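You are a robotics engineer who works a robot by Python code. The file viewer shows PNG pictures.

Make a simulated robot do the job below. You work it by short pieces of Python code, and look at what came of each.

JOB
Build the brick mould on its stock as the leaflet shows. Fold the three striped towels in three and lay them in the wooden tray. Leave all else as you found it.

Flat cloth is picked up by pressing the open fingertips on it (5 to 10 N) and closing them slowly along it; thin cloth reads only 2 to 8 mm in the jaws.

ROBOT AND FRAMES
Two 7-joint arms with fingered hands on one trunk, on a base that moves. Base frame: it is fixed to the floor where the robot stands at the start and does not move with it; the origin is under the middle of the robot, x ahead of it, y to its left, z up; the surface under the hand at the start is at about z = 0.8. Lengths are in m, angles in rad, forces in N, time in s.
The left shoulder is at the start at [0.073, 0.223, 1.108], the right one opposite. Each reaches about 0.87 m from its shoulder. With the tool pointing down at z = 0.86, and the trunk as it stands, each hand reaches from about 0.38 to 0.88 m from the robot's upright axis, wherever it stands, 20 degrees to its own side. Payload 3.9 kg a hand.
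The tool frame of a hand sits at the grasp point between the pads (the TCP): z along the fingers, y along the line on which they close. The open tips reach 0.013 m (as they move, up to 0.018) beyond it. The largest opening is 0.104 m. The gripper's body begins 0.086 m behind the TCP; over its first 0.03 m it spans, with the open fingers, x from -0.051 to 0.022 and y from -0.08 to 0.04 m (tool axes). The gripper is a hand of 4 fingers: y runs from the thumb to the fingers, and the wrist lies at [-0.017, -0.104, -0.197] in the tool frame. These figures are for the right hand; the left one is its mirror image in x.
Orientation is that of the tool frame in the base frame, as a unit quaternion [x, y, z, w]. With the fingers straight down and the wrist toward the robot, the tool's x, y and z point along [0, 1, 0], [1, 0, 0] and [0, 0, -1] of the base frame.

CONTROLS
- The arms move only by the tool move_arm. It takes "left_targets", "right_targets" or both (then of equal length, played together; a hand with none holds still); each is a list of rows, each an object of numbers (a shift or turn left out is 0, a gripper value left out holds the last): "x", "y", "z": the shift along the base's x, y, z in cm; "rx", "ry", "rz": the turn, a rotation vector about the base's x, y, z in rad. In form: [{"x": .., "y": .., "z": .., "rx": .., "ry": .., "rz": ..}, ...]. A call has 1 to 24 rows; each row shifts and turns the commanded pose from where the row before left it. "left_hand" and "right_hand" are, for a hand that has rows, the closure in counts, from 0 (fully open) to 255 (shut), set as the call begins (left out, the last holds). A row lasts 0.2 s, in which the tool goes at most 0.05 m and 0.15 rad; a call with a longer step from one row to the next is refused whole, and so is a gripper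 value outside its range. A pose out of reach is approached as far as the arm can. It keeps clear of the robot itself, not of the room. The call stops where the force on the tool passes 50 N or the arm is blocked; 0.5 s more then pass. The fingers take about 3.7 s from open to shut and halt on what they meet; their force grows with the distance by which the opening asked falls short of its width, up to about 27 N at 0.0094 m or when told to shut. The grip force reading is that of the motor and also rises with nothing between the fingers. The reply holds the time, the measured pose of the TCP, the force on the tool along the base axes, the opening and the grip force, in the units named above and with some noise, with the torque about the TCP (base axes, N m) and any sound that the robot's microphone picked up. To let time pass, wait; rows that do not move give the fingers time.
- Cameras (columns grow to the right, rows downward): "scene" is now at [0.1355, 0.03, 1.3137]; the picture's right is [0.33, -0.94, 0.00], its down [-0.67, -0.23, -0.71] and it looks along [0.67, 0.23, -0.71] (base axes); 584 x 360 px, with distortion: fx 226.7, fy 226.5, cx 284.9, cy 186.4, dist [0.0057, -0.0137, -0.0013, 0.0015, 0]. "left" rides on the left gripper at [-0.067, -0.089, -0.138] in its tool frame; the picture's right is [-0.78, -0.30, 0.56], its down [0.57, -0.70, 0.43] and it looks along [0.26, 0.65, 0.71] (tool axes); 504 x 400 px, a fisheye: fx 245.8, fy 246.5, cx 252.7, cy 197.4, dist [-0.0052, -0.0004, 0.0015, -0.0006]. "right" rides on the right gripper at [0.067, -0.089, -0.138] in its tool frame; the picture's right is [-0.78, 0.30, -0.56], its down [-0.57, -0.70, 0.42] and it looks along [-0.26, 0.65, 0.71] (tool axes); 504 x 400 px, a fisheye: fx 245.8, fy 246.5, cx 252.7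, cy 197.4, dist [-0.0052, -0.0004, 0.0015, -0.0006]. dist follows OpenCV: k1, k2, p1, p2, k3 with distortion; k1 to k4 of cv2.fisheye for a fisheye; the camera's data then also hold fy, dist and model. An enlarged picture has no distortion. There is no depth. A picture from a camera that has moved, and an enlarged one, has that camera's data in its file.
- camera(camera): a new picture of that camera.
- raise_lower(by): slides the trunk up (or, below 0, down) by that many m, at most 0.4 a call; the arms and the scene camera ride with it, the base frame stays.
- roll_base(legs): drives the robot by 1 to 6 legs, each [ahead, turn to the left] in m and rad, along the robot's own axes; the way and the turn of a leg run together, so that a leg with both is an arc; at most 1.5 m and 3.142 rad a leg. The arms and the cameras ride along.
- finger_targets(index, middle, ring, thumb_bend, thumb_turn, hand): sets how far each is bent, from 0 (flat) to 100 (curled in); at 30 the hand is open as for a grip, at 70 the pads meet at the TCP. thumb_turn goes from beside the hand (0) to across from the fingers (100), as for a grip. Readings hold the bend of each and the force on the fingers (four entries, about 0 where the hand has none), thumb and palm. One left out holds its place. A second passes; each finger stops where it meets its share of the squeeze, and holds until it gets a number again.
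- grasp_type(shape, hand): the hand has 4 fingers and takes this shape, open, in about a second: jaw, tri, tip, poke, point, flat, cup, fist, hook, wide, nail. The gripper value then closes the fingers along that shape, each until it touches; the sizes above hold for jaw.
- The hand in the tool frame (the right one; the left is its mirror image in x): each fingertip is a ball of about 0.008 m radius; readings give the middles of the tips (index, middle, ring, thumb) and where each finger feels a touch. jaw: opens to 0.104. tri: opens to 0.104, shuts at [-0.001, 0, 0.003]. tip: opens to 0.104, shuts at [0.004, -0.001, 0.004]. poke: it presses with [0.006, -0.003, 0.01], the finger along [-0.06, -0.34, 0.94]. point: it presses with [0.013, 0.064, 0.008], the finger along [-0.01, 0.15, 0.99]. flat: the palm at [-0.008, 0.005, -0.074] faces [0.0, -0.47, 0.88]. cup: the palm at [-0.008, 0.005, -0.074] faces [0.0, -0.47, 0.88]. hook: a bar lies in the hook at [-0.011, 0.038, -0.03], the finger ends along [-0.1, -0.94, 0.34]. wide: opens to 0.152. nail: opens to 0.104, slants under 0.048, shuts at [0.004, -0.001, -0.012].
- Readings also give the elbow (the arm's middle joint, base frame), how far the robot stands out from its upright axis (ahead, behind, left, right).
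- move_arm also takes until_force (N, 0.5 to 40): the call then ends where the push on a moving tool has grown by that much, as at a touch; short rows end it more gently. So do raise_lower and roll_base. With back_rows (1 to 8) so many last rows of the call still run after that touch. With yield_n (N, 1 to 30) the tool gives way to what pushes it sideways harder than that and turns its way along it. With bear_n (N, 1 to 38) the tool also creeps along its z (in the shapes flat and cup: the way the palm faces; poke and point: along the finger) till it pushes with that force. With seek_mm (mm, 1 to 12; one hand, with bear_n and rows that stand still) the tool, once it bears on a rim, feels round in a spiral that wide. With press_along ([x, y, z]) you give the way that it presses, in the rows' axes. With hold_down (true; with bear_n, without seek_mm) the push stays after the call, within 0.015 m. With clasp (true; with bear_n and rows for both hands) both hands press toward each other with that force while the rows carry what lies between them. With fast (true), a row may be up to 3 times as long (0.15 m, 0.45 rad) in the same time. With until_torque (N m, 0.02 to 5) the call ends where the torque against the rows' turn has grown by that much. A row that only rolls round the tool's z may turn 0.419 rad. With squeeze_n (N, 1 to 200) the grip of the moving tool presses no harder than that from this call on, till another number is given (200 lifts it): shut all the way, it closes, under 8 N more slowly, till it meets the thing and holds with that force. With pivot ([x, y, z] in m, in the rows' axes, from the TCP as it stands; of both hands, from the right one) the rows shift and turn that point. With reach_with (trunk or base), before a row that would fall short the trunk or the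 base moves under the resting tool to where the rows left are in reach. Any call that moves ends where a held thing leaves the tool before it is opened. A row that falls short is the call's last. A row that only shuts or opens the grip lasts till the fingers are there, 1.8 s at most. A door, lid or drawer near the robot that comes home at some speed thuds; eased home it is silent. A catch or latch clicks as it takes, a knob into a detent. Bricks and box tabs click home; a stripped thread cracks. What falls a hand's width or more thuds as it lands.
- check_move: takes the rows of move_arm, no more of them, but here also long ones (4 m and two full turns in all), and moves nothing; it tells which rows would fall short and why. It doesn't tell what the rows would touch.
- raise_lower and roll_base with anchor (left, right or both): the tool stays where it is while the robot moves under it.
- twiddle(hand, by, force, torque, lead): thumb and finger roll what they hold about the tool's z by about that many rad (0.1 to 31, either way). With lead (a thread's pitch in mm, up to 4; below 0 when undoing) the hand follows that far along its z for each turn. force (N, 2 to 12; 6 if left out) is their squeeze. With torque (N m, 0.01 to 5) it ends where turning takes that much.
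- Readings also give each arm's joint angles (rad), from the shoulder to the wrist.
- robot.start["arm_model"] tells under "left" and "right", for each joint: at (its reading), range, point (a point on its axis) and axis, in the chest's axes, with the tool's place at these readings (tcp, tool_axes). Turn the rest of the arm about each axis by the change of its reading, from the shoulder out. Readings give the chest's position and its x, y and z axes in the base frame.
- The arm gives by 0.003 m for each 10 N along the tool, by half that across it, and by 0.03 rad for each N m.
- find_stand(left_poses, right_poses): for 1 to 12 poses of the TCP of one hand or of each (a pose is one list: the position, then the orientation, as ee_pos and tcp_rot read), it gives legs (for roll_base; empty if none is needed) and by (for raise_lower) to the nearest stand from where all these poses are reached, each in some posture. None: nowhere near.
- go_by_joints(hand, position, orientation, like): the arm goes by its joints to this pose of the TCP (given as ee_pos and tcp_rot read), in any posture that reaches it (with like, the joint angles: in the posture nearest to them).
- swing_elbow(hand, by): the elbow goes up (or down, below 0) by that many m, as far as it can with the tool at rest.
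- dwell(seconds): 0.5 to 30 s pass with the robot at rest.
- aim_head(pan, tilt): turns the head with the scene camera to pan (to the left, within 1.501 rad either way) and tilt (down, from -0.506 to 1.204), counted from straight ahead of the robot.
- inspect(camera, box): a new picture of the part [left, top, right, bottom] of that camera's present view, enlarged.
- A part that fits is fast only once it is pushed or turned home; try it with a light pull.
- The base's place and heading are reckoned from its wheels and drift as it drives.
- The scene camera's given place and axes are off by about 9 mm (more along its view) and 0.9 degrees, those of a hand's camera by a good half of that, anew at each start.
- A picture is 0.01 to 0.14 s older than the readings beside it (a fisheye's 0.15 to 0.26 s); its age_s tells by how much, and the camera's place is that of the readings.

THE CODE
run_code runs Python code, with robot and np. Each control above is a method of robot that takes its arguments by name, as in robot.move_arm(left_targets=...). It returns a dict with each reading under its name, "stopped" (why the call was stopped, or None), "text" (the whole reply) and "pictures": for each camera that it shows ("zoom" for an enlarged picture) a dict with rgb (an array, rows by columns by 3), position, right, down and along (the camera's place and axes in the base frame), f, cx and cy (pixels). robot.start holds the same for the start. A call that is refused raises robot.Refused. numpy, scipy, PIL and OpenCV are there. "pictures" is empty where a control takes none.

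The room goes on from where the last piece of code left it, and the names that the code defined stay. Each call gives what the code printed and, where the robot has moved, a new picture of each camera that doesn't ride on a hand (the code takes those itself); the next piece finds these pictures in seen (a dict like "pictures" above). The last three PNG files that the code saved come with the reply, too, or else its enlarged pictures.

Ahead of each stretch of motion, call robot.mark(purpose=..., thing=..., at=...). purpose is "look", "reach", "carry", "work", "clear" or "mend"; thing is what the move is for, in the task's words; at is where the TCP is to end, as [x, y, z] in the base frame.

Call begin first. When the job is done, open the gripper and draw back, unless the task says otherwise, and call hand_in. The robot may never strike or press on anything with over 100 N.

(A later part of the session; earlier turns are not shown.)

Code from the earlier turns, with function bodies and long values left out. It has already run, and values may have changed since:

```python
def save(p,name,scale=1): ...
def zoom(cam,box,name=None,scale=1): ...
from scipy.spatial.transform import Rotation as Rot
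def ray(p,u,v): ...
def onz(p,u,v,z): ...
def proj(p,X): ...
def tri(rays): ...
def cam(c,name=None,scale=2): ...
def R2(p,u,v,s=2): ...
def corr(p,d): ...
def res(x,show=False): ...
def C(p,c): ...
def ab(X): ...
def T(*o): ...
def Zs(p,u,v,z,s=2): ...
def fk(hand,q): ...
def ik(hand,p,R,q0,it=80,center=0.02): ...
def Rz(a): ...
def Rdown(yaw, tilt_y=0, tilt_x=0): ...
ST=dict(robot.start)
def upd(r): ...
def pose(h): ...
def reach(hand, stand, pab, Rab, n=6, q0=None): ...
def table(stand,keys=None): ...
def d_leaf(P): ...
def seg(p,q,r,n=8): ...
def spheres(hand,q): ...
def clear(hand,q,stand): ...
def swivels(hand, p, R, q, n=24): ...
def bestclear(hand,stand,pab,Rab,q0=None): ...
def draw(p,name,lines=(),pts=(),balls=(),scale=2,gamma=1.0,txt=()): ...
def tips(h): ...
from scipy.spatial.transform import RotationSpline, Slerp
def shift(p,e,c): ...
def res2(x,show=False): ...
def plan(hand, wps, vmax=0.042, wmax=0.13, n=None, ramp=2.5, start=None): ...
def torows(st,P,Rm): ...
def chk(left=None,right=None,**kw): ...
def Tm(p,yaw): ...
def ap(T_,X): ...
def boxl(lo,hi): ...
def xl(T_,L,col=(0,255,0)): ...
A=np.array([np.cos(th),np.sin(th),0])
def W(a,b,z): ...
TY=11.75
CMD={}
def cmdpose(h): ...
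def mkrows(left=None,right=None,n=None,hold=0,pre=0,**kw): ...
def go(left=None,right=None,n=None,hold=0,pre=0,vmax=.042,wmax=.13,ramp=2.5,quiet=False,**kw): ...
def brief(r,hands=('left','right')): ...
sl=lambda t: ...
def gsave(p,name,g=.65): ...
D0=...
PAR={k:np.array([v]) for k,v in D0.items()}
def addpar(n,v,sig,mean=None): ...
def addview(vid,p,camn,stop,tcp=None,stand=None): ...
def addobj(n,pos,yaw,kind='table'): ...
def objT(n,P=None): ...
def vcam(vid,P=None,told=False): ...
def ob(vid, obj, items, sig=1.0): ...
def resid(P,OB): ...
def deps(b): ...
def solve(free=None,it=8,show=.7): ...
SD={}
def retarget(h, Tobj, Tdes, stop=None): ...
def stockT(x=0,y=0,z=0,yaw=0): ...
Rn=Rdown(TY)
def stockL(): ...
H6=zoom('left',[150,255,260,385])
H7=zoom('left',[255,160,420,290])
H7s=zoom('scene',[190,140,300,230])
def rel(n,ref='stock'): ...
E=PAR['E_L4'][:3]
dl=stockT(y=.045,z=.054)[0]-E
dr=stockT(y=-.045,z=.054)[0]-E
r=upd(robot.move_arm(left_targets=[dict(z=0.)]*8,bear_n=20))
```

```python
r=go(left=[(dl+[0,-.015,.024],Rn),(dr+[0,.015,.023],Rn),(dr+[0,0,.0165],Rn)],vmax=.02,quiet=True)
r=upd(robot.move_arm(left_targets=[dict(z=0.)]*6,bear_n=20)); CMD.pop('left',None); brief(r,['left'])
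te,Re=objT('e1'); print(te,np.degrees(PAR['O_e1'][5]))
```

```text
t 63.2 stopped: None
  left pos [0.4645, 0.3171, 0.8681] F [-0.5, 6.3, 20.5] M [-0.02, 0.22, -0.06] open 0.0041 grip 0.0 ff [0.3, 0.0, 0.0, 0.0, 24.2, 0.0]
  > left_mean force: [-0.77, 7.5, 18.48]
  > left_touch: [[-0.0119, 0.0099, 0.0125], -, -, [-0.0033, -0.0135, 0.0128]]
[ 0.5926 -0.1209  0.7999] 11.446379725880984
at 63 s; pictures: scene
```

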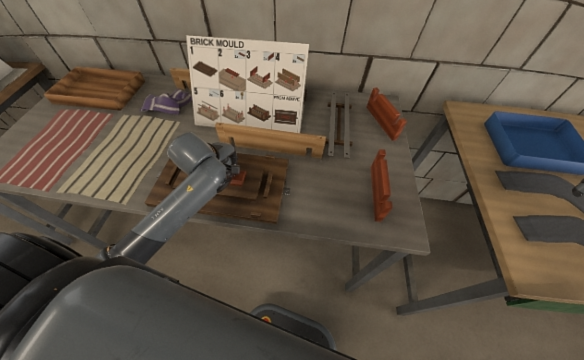

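```python
e1y=np.degrees(PAR['O_e1'][5]); Re1=Rdown(e1y-90); g=te+[-.002,-.002,0]
robot.mark(purpose='reach',thing='first red end board',at=[float(g[0]),float(g[1]),.865])
x,Rc=pose('left'); Rm=Rot.from_matrix([Rc,Re1]); sl=lambda t:Slerp([0,1],Rm)(t).as_matrix()
wp=[(x+[0.003,-.015,.035],sl(.04)),([.52,.1,.955],sl(.55)),([g[0]-.008,g[1]+.03,.945],sl(.97)),([g[0],g[1],.925],Re1)]
r=go(left=wp,left_hand=60,quiet=True)
r=upd(robot.grasp_type(shape='jaw',hand='left')); brief(r,['left'])
def endL():
    D={k:PAR[k][0] for k in D0}; eL,eT,eH,eI,eO,eD=[D[k] for k in('eL','eT','eH','eI','eO','eD')]
    o=[(-eL,0),(eL,0),(eL,eH),(eO,eH),(eO,eD),(eI,eD),(eI,eH),(-eI,eH),(-eI,eD),(-eO,eD),(-eO,eH),(-eL,eH)]
    return prism(o,eT)
def sideL():
    D={k:PAR[k][0] for k in D0}; L,T_,H,I,O,Dp=[D[k] for k in('gL','gT','gH','gI','gO','gD')]
    return prism([(-L,H),(L,H),(L,0),(O,0),(O,Dp),(I,Dp),(I,0),(-I,0),(-I,Dp),(-O,Dp),(-O,0),(-L,0)],T_)
def prism(o,t):
    L=[]
    for i,(x_,z_) in enumerate(o):
        x2,z2=o[(i+1)%len(o)]; L+=[((x_,t,z_),(x2,t,z2)),((x_,-t,z_),(x2,-t,z2)),((x_,t,z_),(x_,-t,z_))]
    return L
V=zoom('left',[130,130,400,370]); draw(C(V,'left'),'a.png',lines=xl(objT('e1'),endL()),gamma=.8)
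zoom('scene',[140,135,300,235],'b.png',2)
```

```text
t 67.8 stopped: None
  left pos [0.59, -0.1245, 0.9127] F [-0.1, 0.4, -0.5] M [-0.1, -0.02, 0.01] open 0.0973 grip 0.1 ff [0.0, 0.0, 0.0, 0.0, 0.0, 0.0]
at 68 s; pictures: scene, a.png, b.png
```

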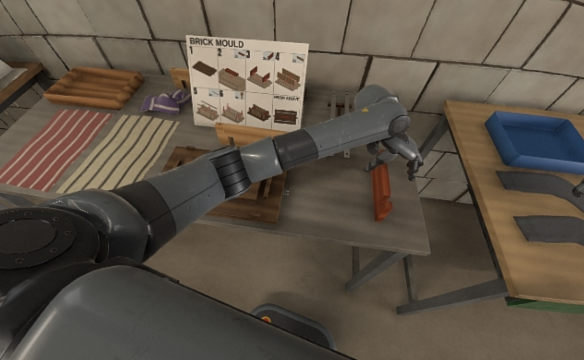

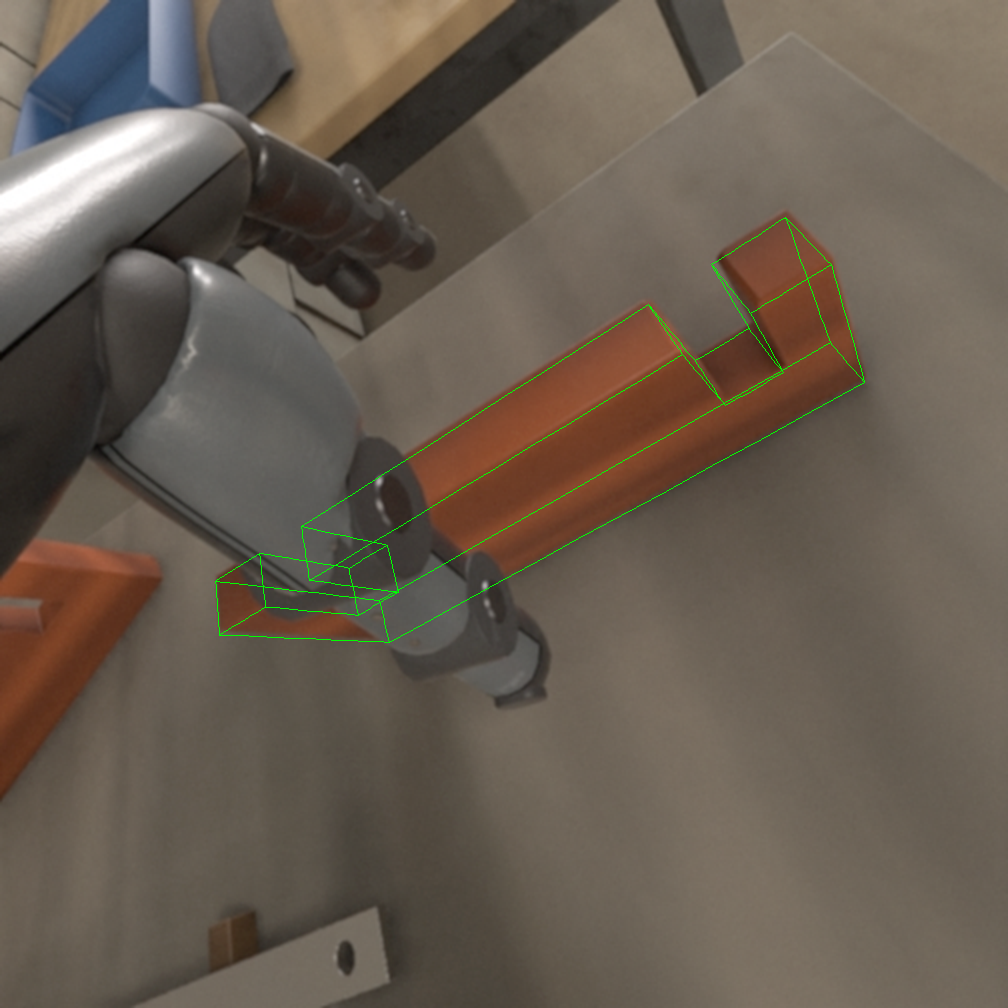

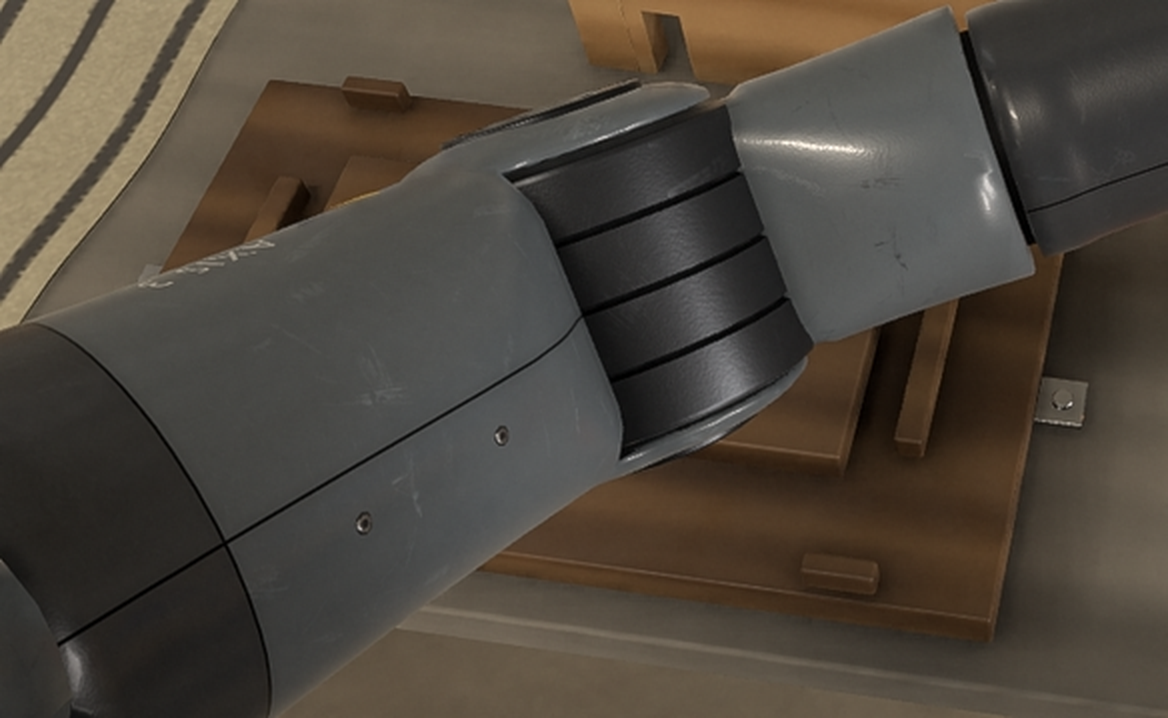

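```python
def cmdpose(h):
    x,R=pose(h)
    if h in CMD:
        loaded=np.linalg.norm(ST[h+'_force'])>6 or CMD.get(h+'_touch')
        if np.linalg.norm(CMD[h][0]-x)<(.03 if loaded else .0025): return CMD[h]
    return x,R
def bear(h,n,rows=6,**kw):
    r=upd(robot.move_arm(**{h+'_targets':[dict(z=0.)]*rows},bear_n=n,**kw)); x,R=pose(h)
    CMD[h]=(x+R[:,2]*.00055*n,R); brief(r,[h]); return r
CMD.pop('left',None)
g=te+[-.0003,-.0005,0]-.003*A
r=go(left=[([g[0],g[1],.864],Re1)],vmax=.014,left_hand=170,quiet=True); print(ST['left_opening'],ST['left_finger forces'],ST['left_ee_pos'])
r=upd(robot.move_arm(left_targets=[dict(z=0.)]*3,left_hand=255,squeeze_n=22)); brief(r,['left']); print(ST['left_fingertips'])
V=zoom('left',[130,100,400,370]); draw(C(V,'left'),'a.png',lines=xl(objT('e1'),endL()),gamma=.8)
```

```text
0.0352 [0.0, 0.1, 0.1, 0.0, 0.0, 0.0] [0.5889, -0.1235, 0.8644]
t 73.7 stopped: None
  left pos [0.5886, -0.1226, 0.8641] F [-0.6, 0.3, -0.6] M [-0.12, -0.02, -0.04] open 0.0107 grip 21.6 ff [11.9, 6.0, 3.7, 0.1, 21.4, 0.0]
  > left_mean force: [-0.37, 0.15, -0.32]
  > left_touch: [[-0.0077, 0.0065, 0.0044], [0.0111, 0.0077, 0.0039], [0.031, 0.0065, 0.0], [-0.0008, -0.0106, 0.0034]]
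[[-0.0082, 0.0119, 0.0038], [0.0102, 0.0129, 0.0045], [0.0313, 0.0129, -0.0004], [0.0006, -0.0156, 0.003]]
at 74 s; pictures: scene, a.png
```

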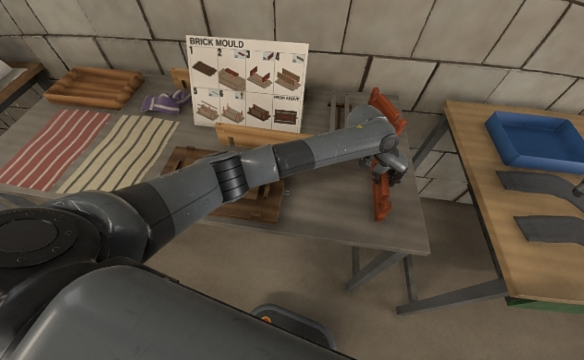

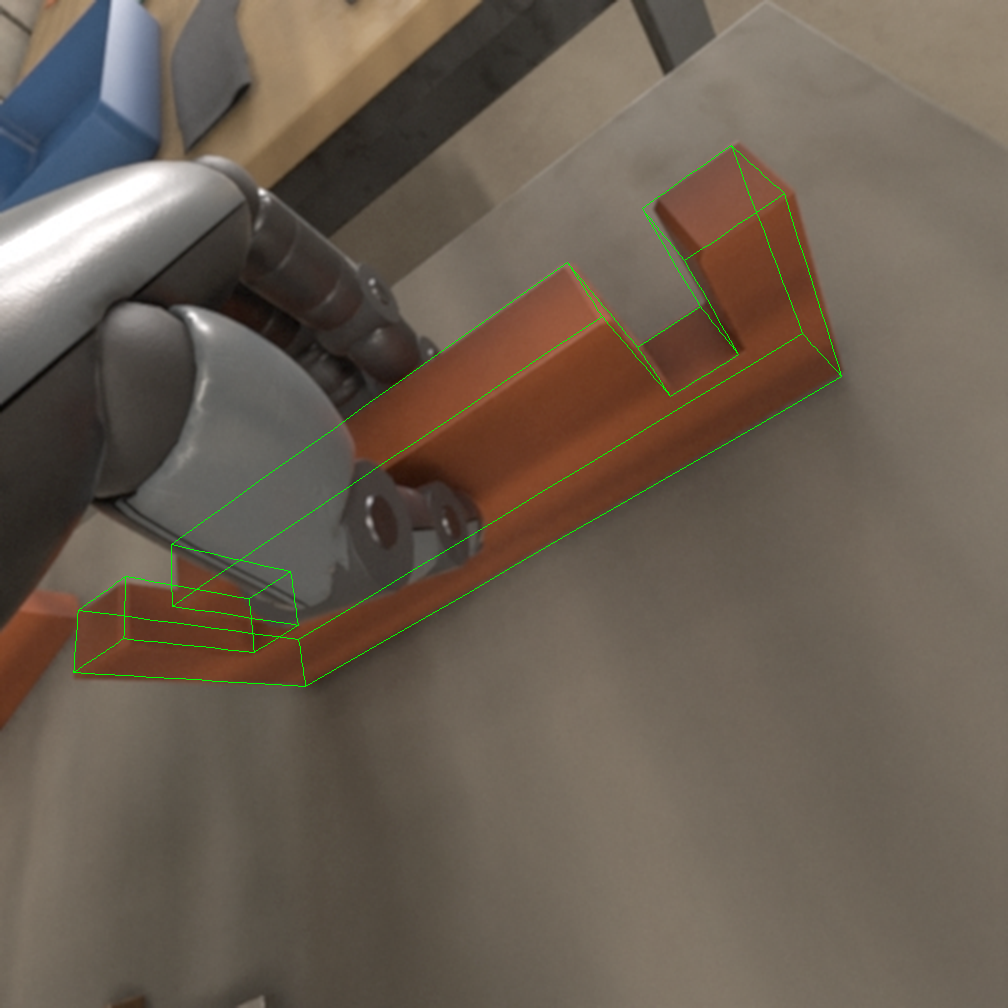

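```python
x,Rc=cmdpose('left'); Th=objT('e1')
xa,Ra=retarget('left',Th,stockT(y=.1412,z=.047)); xa=xa-[0,.002,0]
robot.mark(purpose='carry',thing='first red end board into the left groove of the stock',at=[float(xa[0]),float(xa[1]),.885])
wp=[(x+[-.005,.005,.04],Rc),(W(.515,-.10,.945),Ra),(W(.512,.30,.945),Ra),(xa+[0,-.015,.02]+[.003,0,0],Ra),(xa,Ra)]
chk(left=wp)
r=go(left=wp,hold=2)
H1=zoom('left',[225,90,445,310]); H2=zoom('left',[110,230,290,400]); H1s=zoom('scene',[130,120,290,235])
gsave(H1,'a.png');gsave(H2,'b.png');gsave(H1s,'c.png')
```

```text
rows [19]
every row is in reach
left fingertips at the last pose, as now bent (base frame): [[0.417, 0.481, 0.908], [0.436, 0.484, 0.908], [0.456, 0.488, 0.912], [0.419, 0.51, 0.909]]
t 78.1 stopped: None
  left pos [0.4229, 0.4947, 0.9112] F [-0.4, 0.7, -2.5] M [-0.15, -0.06, 0.04] open 0.01 grip 22.4 ff [12.7, 5.9, 2.6, 0.0, 21.3, 0.0]
  > left_mean force: [-0.01, 0.54, -2.95]
  > left_touch: [[-0.0072, 0.0074, 0.0032], [0.0115, 0.0067, 0.0034], [0.0295, 0.0057, 0.0011], [-0.0002, -0.0106, 0.0027]]
at 78 s; pictures: scene, a.png, b.png, c.png
```

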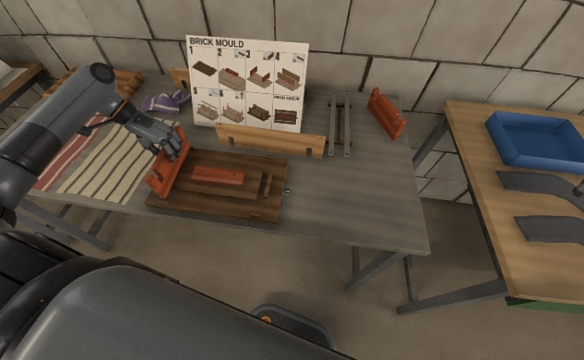

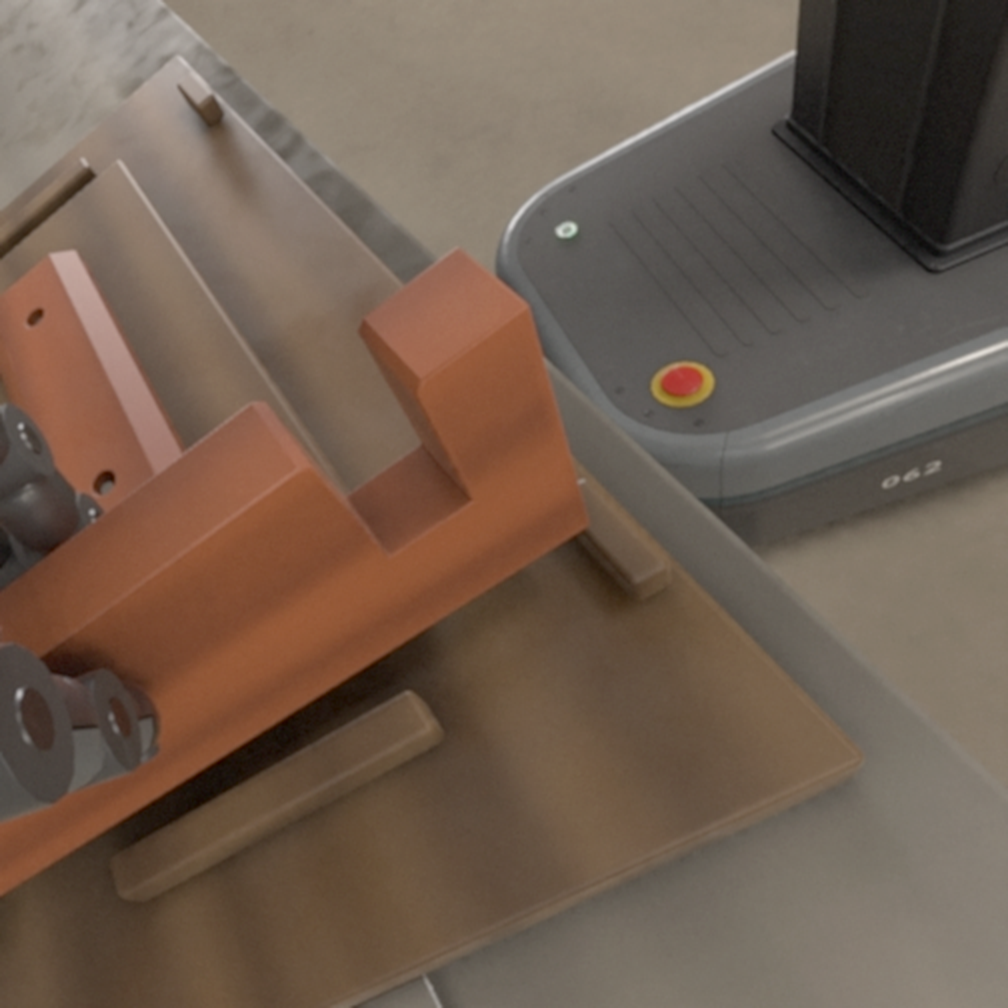

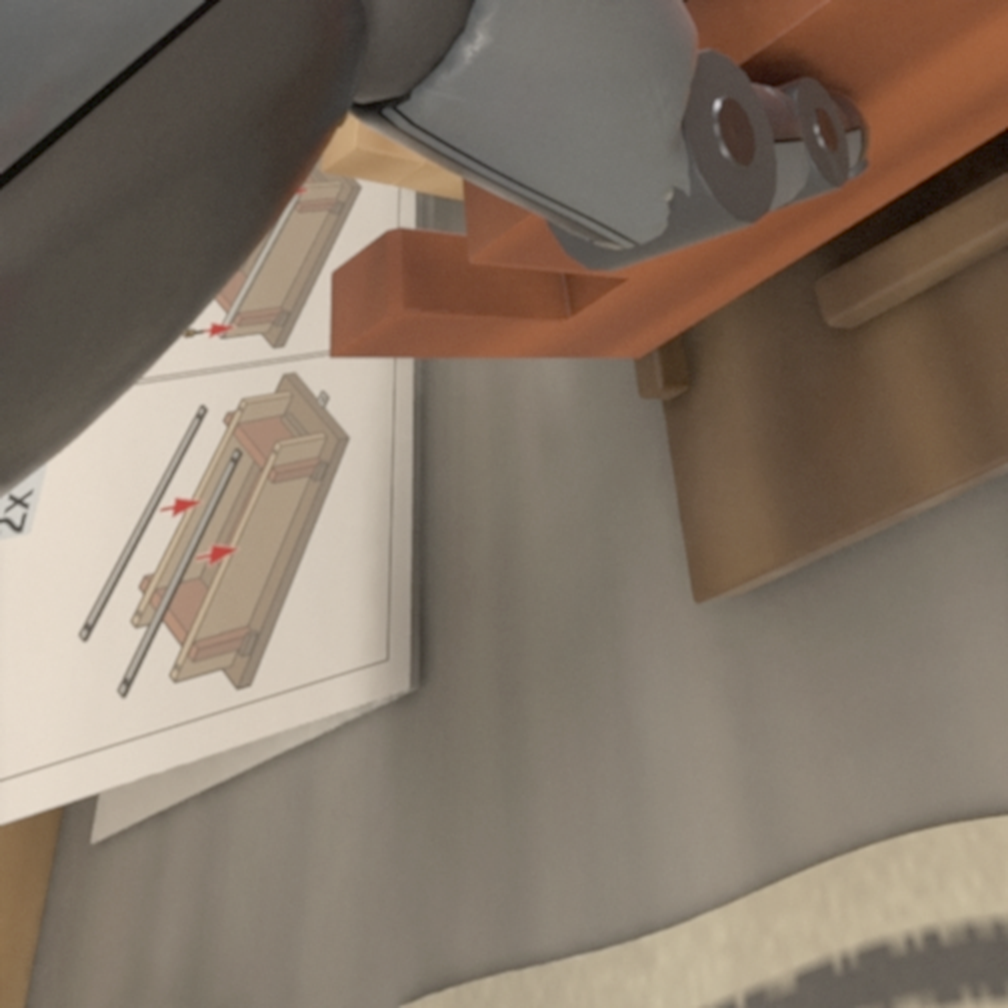

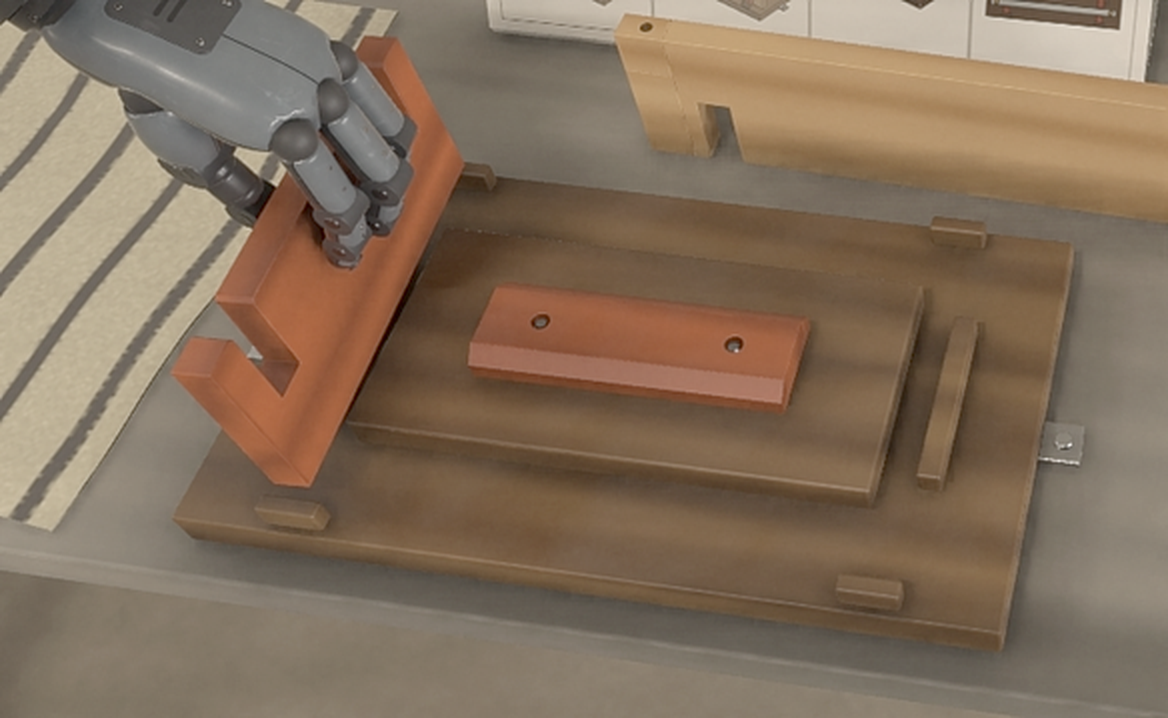

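```python
addview('a1',H1,'left','L5');addview('a2',H2,'left','L5');addview('a1s',H1s,'scene','S1')
addobj('e1H',stockT(y=.1412,z=.047)[0],TY,'free')
ob('a1','e1H',{'-eL,eT,0':(588,527),'-eL,eT,eH':(528,307),'-eL,-eT,eH':(458,249),'-eI,eT,eD':(390,555),'-eO,eT,eD':(471,499),'-eO,-eT,eD':(423,446),'-eI,-eT,eD':(348,497)},.7)
ob('a1','stock',{'-sW,sL,sH':(862,755),'-sW,-sL,sH':(180,56),'-pW,-pL,pH':(120,159),'-cW,cI,cH':(411,688),'-cW,cO,cH':(438,722),'cW,cI,cH':(108,857),'cW,cO,cH':(119,889),'-tO,t2,tH':(670,560),'-tI,t2,tH':(637,581)})
ob('a2','e1H',{'eL,eT,0':(638,359),'eL,eT,eH':(331,356),'eL,-eT,eH':(331,271),'eO,eT,eD':(570,318),'eI,eT,eD':(628,279)},.7)
ob('a2','stock',{'sW,sL,sH':(696,602),'cW,cI,cH':(814,284),'cW,cO,cH':(826,323)})
ob('a1s','e1H',{'-eL,eT,eH':(171,373),'-eL,-eT,eH':(209,378),'-eL,-eT,0':(310,487),'-eL,eT,0':(277,483),'eL,-eT,0':(465,167),'eL,-eT,eH':(399,39),'eL,eT,eH':(367,35)})
ob('a1s','stock',{'-sW,sL,sH':(173,518),'-pW,pL,pH':(348,423),'-pW,-pL,pH':(874,493),'pW,-pL,pH':(923,287),'sW,-sL,sH':(1074,243),'-sW,-sL,0':(1002,651),'0,-sy,sZ':(1064,441)})
ob('a1s','kick',{'dS,0,kH':(540,321),'-dS,0,kH':(733,344)})
solve(show=1.2); print(rel('e1H'),rel('kick')); print({k:round(float(PAR[k][0])*1000,1) for k in ('pL','cI','tI','eL','eT','eI','eO','eD','sH','pH','cH','gI','gO','gT')},PAR['E_L5'])
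```

```text
n 267 rms mm 0.56 [('pl', 'tool', '0.531919,0.388628,1.023722', np.float64(1.7)), ('pl', 'tool', '0.530901,0.413461,1.028491', np.float64(1.4)), ('pl', 'tool', '0.410285,0.378134,1.027416', np.float64(1.4)), ('pr', 'tool', '0.443108,-0.051234,1.036276', np.float64(1.2)), ('s_stockR', 'stock', 'tI,-t1,tH', np.float64(1.3)), ('l_side2', 's1', '-gL,gT,0', np.float64(1.3)), ('H1s', 'stock', '-sW,-sL,sH', np.float64(1.7)), ('a1', 'stock', '-cW,cO,cH', np.float64(1.4)), ('a1', 'stock', 'cW,cO,cH', np.float64(1.8)), ('a1s', 'e1H', 'eL,-eT,0', np.float64(1.2)), ('a1s', 'stock', '-pW,-pL,pH', np.float64(2.0))]
(array([ -0.4, 138.4,  45.4]), array([ 1.8 ,  0.36, -1.97])) (array([-0.6, -0.8, 39.6]), array([90.54,  0.14,  0.38]))
{'pL': 131.1, 'cI': 151.5, 'tI': 106.2, 'eL': 104.0, 'eT': 8.5, 'eI': 64.7, 'eO': 83.6, 'eD': 44.1, 'sH': 20.9, 'pH': 38.1, 'cH': 34.3, 'gI': 131.4, 'gO': 150.7, 'gT': 8.4} [ 0.0008  0.0003 -0.0015 -0.0026  0.0015 -0.0017]
at 78 s; pictures: none, as the robot has not moved
```

```python
xa,Ra=retarget('left',objT('e1H'),stockT(y=.1413,z=.041),'L5')
r=go(left=[(xa,Ra)],n=3,quiet=True)
r=go(left=[(xa-[0,0,.024],Ra)],vmax=.0035,ramp=1,until_force=5); print('expected z',xa[2]-.0201)
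V=zoom('scene',[130,120,290,235]); gsave(V,'a.png')
```

```text
t 81.6 stopped: stopped in row 8 (left hand): the force on the tool changed by as much as was asked; the commanded pose now lies on the row's line, as far along as the tool got
  left pos [0.4235, 0.4949, 0.8856] F [0.1, 0.0, -1.2] M [0.02, 0.01, -0.01] open 0.01 grip 21.6 ff [12.6, 6.1, 2.7, 0.0, 21.7, 0.0]
  > left_touch: [[-0.0076, 0.0085, 0.0048], [0.0108, 0.0066, 0.0044], [0.0305, 0.0051, 0.0007], [-0.0004, -0.0113, 0.0029]]
expected z 0.8866148365948612
at 82 s; pictures: scene, a.png
```

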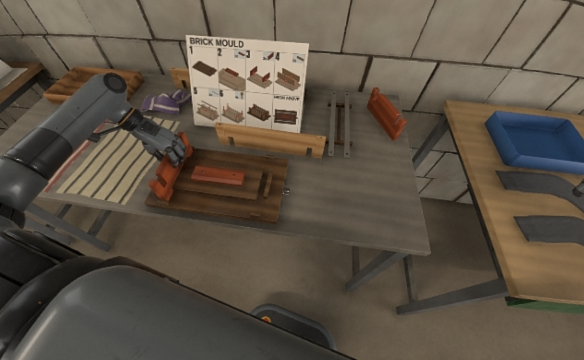

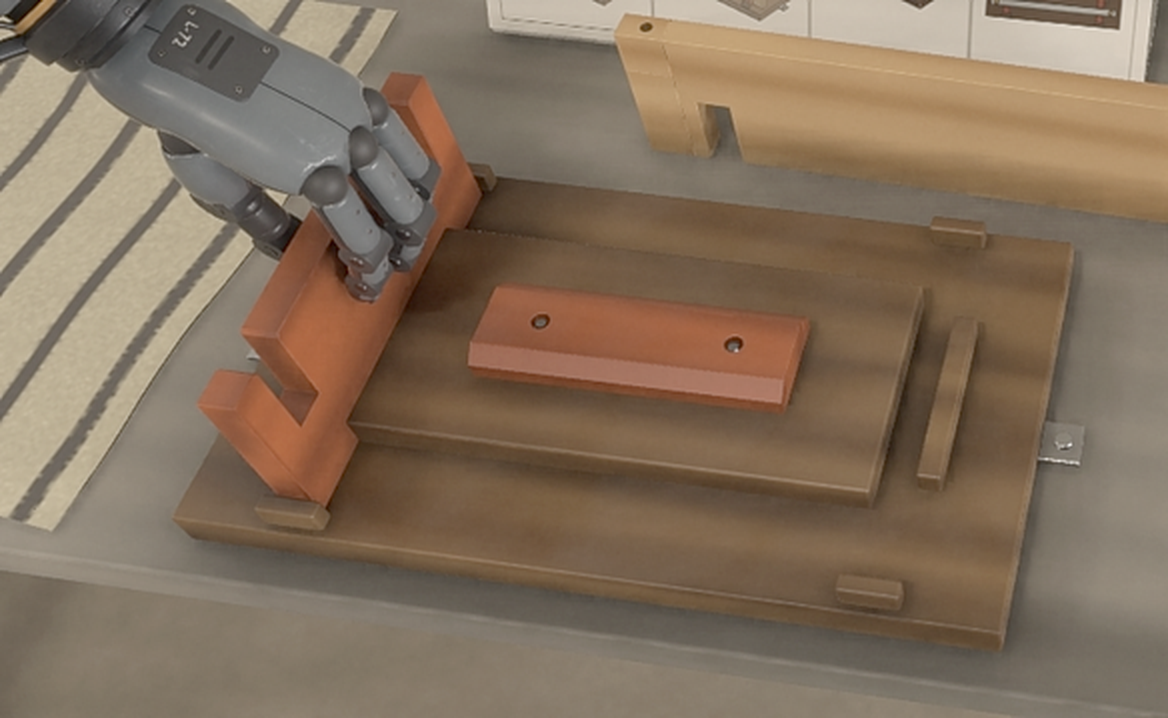

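```python
x,Rc=pose('left')
robot.mark(purpose='clear',thing='first red end board',at=[float(x[0]-.01),float(x[1]+.04),1.0])
r=go(left=[(x+[0,0,.05],Rc),(x+[-.008,.04,.115],Rc)],pre=3,left_hand=120)
for uv in((778,130),(935,268),(797,110),(945,247)): print(Zs(vcam('a1',told=True),*uv,.27))
p=cam('left','a.png'); 
V=zoom('scene',[120,60,300,235]); addobj('eLft',stockT(y=.1413,z=.021)[0],TY,'free'); addview('tmp',V,'scene','S1')
draw(vcam('tmp'),'b.png',lines=xl(stockT(y=.1413,z=.021),endL()),gamma=.7)
```

```text
t 85.0 stopped: None
  left pos [0.4147, 0.5354, 1.0009] F [0.2, -0.1, 0.0] M [0.02, 0.02, -0.02] open 0.0555 grip 0.1 ff [0.0, 0.0, 0.0, 0.1, 0.1, 0.0]
[-0.0443 -0.1004  0.27  ]
[-0.0446  0.1133  0.27  ]
[-0.067  -0.1124  0.27  ]
[-0.0602  0.0984  0.27  ]
at 85 s; pictures: scene, a.png, b.png
```

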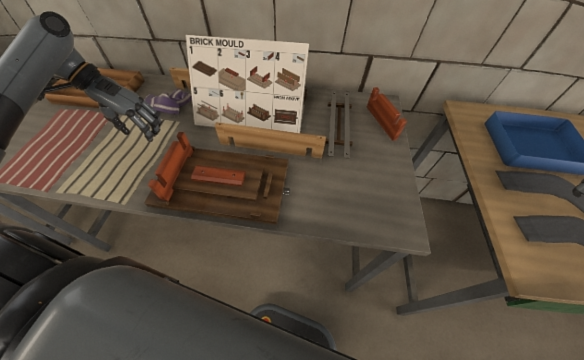

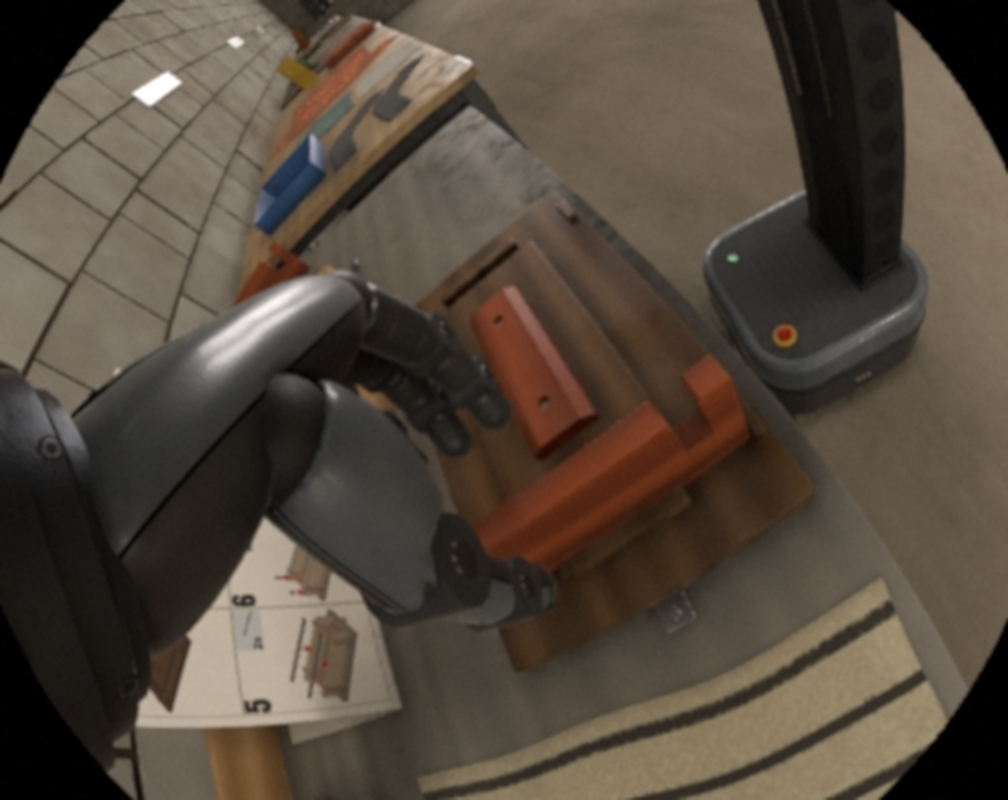

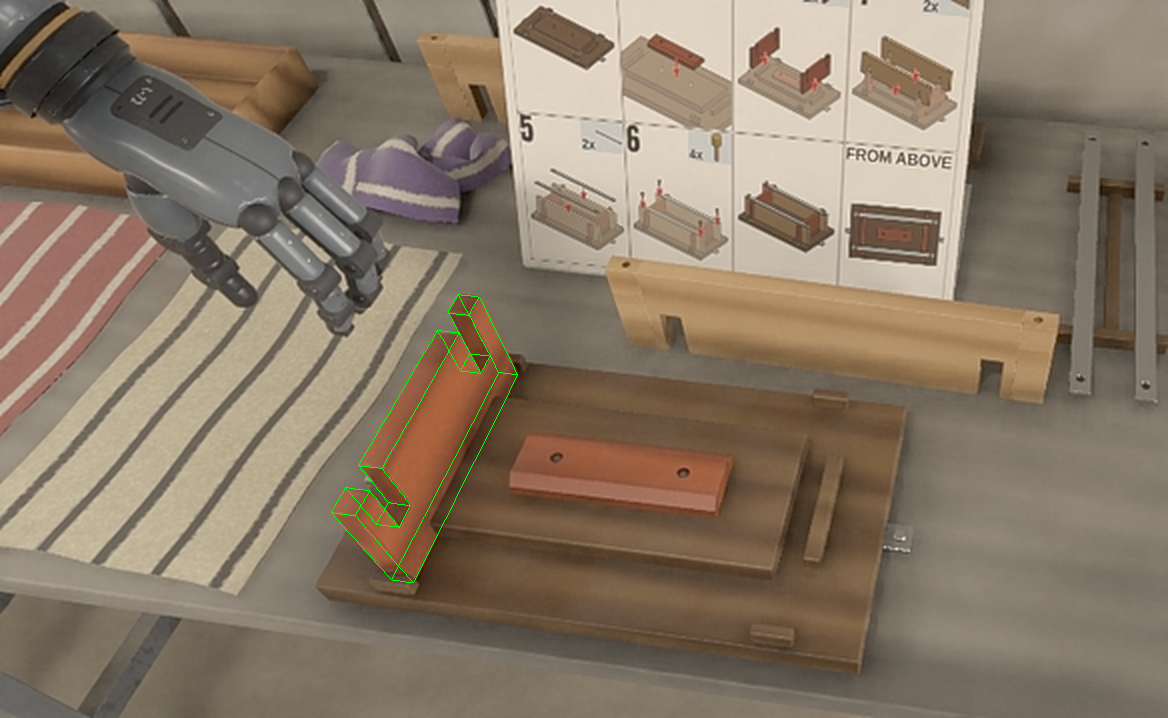

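```python
th=PAR['O_stock'][5]; TY=np.degrees(th); A=np.array([np.cos(th),np.sin(th),0]); B=np.array([-np.sin(th),np.cos(th),0]); print(TY)
vt=vcam('tmp'); print('s2 hole',ab(Zs(vt,434,38,.889)),'bottom',ab(Zs(vt,447,119,.8)),ab(Zs(vt,498,122,.8)),'top',ab(Zs(vt,418,41,.889)),ab(Zs(vt,497,46,.889)))
for n in('stock','e2','s1','barA','barB'): print(n,ab(objT(n)[0]),np.degrees(PAR['O_'+n][5])-TY)
sa,sb_,_=ab(objT('stock')[0])
tasks={'e2':((.898,-.28,.865),24.8),'eR':((sa,sb_-.141,.9),0),'s1':((.689,.132,.865),88),'sF':((sa-.074,sb_,.93),90),'sB':((sa+.074,sb_,.93),90),'barA':((.864,-.086,.825),0),'barB':((.864,-.142,.825),0)}
qR=ST['right_joint angles']; qL=ST['left_joint angles']
def table(stand,keys=None):
    print('stand',stand)
    for k,(p,d) in tasks.items():
        if keys and k not in keys: continue
        out=[]
        for h in('left','right'):
            for y in ((d+90+180)%360-180,(d-90+180)%360-180):
                if abs(y)>130: continue
                b=reach(h,stand,p,Rdown(y),n=1,q0=ST[h+'_joint angles'])
                if b: out.append(f'{h}{y:.0f}:{b[0]}(el{b[1][3]:.1f})')
        print('  ',k,out)
for st in [(.18,0,10,.12),(.2,0.0,15,.12),(.22,0.05,15,.15),(.25,.1,10,.2)]: table(st)
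```

```text
11.5434512038452
s2 hole [1.0023 0.609  0.889 ] bottom [0.9937 0.6284 0.8   ] [0.9969 0.5698 0.8   ] top [0.9944 0.623  0.889 ] [0.9977 0.5382 0.889 ]
stock [0.5171 0.2612 0.8001] 0.0
e2 [ 0.8985 -0.2794  0.8001] 24.719067542547705
s1 [0.6896 0.1313 0.8   ] 87.91970499963328
barA [ 0.8642 -0.0864  0.7999] 0.029001546528059308
barB [ 0.8644 -0.1421  0.8001] 0.07139601805484475
stand (0.18, 0, 10, 0.12)
   e2 ['right-65:0.79(el1.0)']
   eR ['left-90:0.12(el2.4)', 'right90:0.4(el2.0)', 'right-90:0.42(el1.4)']
   s1 ['left-2:0.53(el2.0)', 'right-2:0.71(el1.6)']
   sF ['right0:0.28(el1.5)']
   sB ['left0:0.05(el2.5)', 'right0:0.48(el1.4)']
   barA ['right-90:0.33(el0.4)']
   barB ['right-90:0.51(el0.6)']
stand (0.2, 0.0, 15, 0.12)
   e2 ['right-65:0.76(el1.2)']
   eR ['left-90:0.12(el2.4)', 'right90:0.37(el2.1)', 'right-90:0.45(el1.5)']
   s1 ['left-2:0.54(el2.0)', 'right-2:0.69(el1.7)']
   sF ['right0:0.31(el1.6)']
   sB ['left0:0.05(el2.5)', 'right0:0.55(el1.5)']
   barA ['right-90:0.47(el0.8)']
   barB ['right-90:0.51(el0.9)']
stand (0.22, 0.05, 15, 0.15)
   e2 ['right-65:0.79(el1.2)']
   eR ['left-90:0.14(el2.4)', 'right90:0.25(el2.3)', 'right-90:0.5(el1.7)']
   s1 ['left-2:0.61(el1.9)', 'right-2:0.57(el1.8)']
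   sF ['right0:0.3(el1.7)']
   sB ['left0:0.08(el2.4)', 'right0:0.6(el1.7)']
   barA ['right-90:0.53(el0.9)']
   barB ['right-90:0.57(el1.0)']
stand (0.25, 0.1, 10, 0.2)
   e2 ['right-65:0.75(el1.2)']
   eR ['left90:0.02(el1.6)', 'left-90:0.17(el2.3)', 'right90:0.25(el2.3)', 'right-90:0.53(el1.7)']
   s1 ['left-2:0.66(el1.8)', 'right-2:0.42(el1.9)']
   sF ['right0:0.16(el1.8)']
   sB ['left0:0.13(el2.4)', 'right0:0.5(el1.8)']
   barA ['right-90:0.62(el0.9)']
   barB ['right-90:0.66(el1.0)']
at 85 s; pictures: none, as the robot has not moved
```

```python
table((.206,-.042,35,.12))
robot.mark(purpose='reach',thing='second red end board',at=[float(v) for v in objT('e2')[0]+[0,0,.065]])
r=upd(robot.roll_base(legs=[[0.21,0.0],[0.0,np.radians(35+TY)]])); CMD.clear(); brief(r); print(ST['robot x, y, heading'])
r=upd(robot.aim_head(pan=-0.5,tilt=1.0))
cam('right','a.png'); cam('scene','b.png')
```

```text
stand (0.206, -0.042, 35, 0.12)
   e2 ['right115:0.53(el0.6)', 'right-65:0.75(el1.5)']
   eR ['left-90:0.38(el2.1)', 'right90:0.17(el2.3)', 'right-90:0.46(el1.7)']
   s1 ['left-2:0.74(el1.7)', 'right-2:0.62(el1.9)']
   sF ['right0:0.5(el1.6)']
   sB ['left0:0.3(el2.2)', 'right0:0.64(el1.6)']
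   barA ['right-90:0.47(el1.2)']
   barB ['right-90:0.51(el1.3)']
t 88.9 stopped: None
  left pos [0.1183, 0.669, 1.0013] F [0.0, -0.2, -0.3] M [0.02, -0.01, 0.0] open 0.0555 grip 0.0 ff [0.0, 0.0, 0.0, 0.1, 0.0, 0.0]
  right pos [0.8622, 0.0917, 1.1201] F [-1.5, -0.3, -1.4] M [0.07, -0.3, -0.04] open 0.1036 grip 0.0 ff [0.1, 0.1, 0.0, 0.1, 0.1, 0.0]
[0.2117, -0.0021, 0.801]
at 90 s; pictures: scene, a.png, b.png
```

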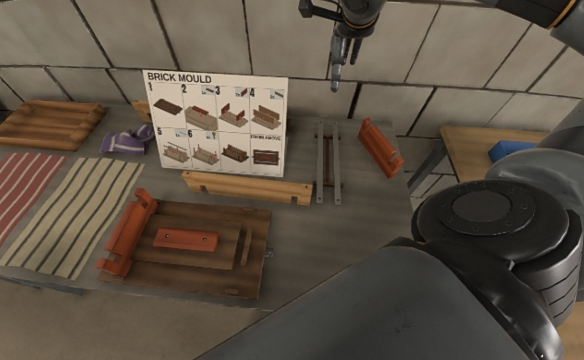

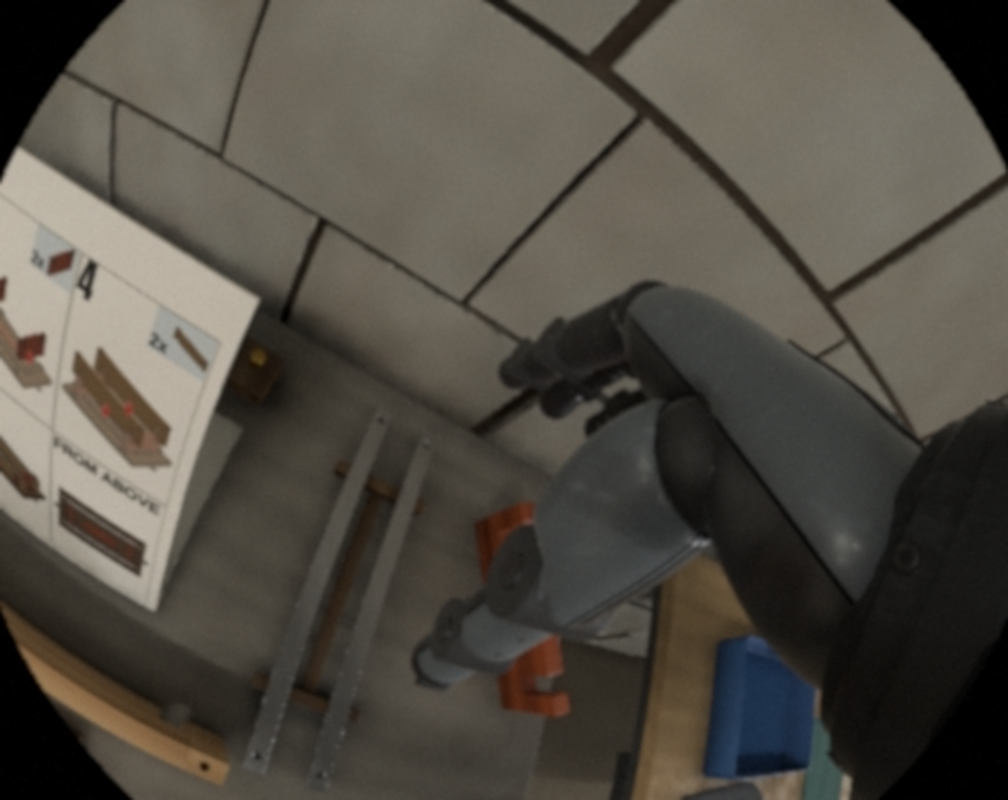

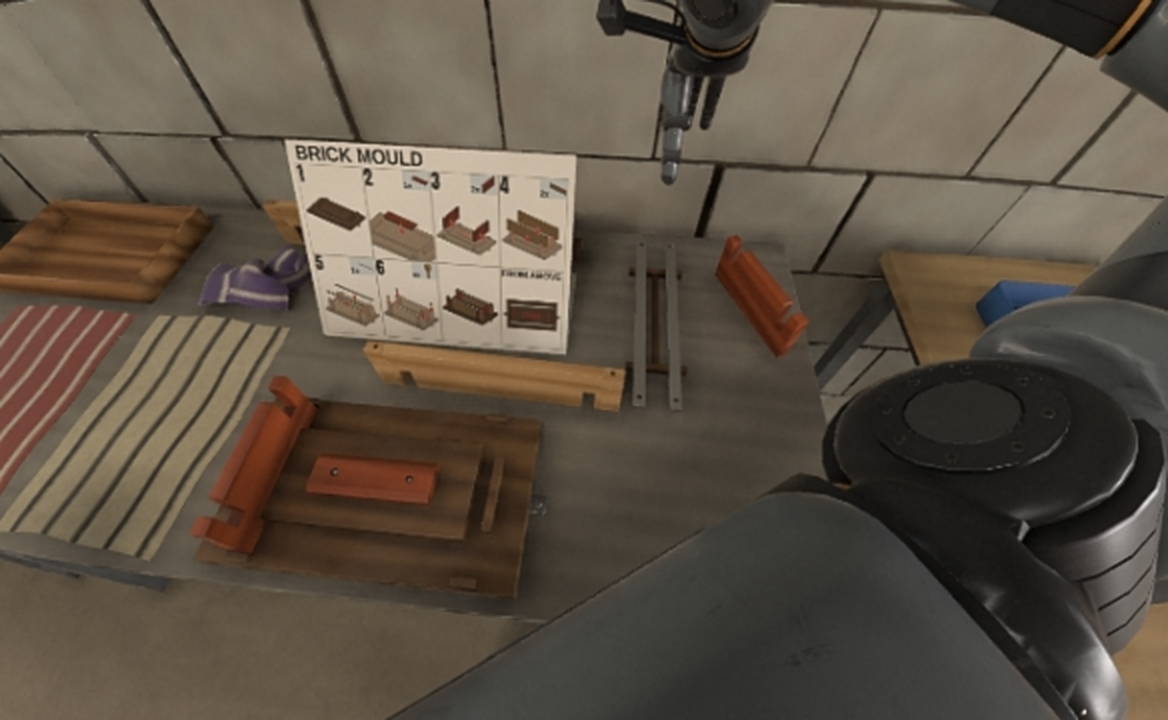

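```python
G1=zoom('scene',[85,160,325,305]); G2=zoom('scene',[270,105,420,215]); G3=zoom('right',[70,120,230,280])
gsave(G1,'a.png',.75);gsave(G2,'b.png',.75);gsave(G3,'c.png',.6)
```

```text
at 90 s; pictures: a.png, b.png, c.png
```

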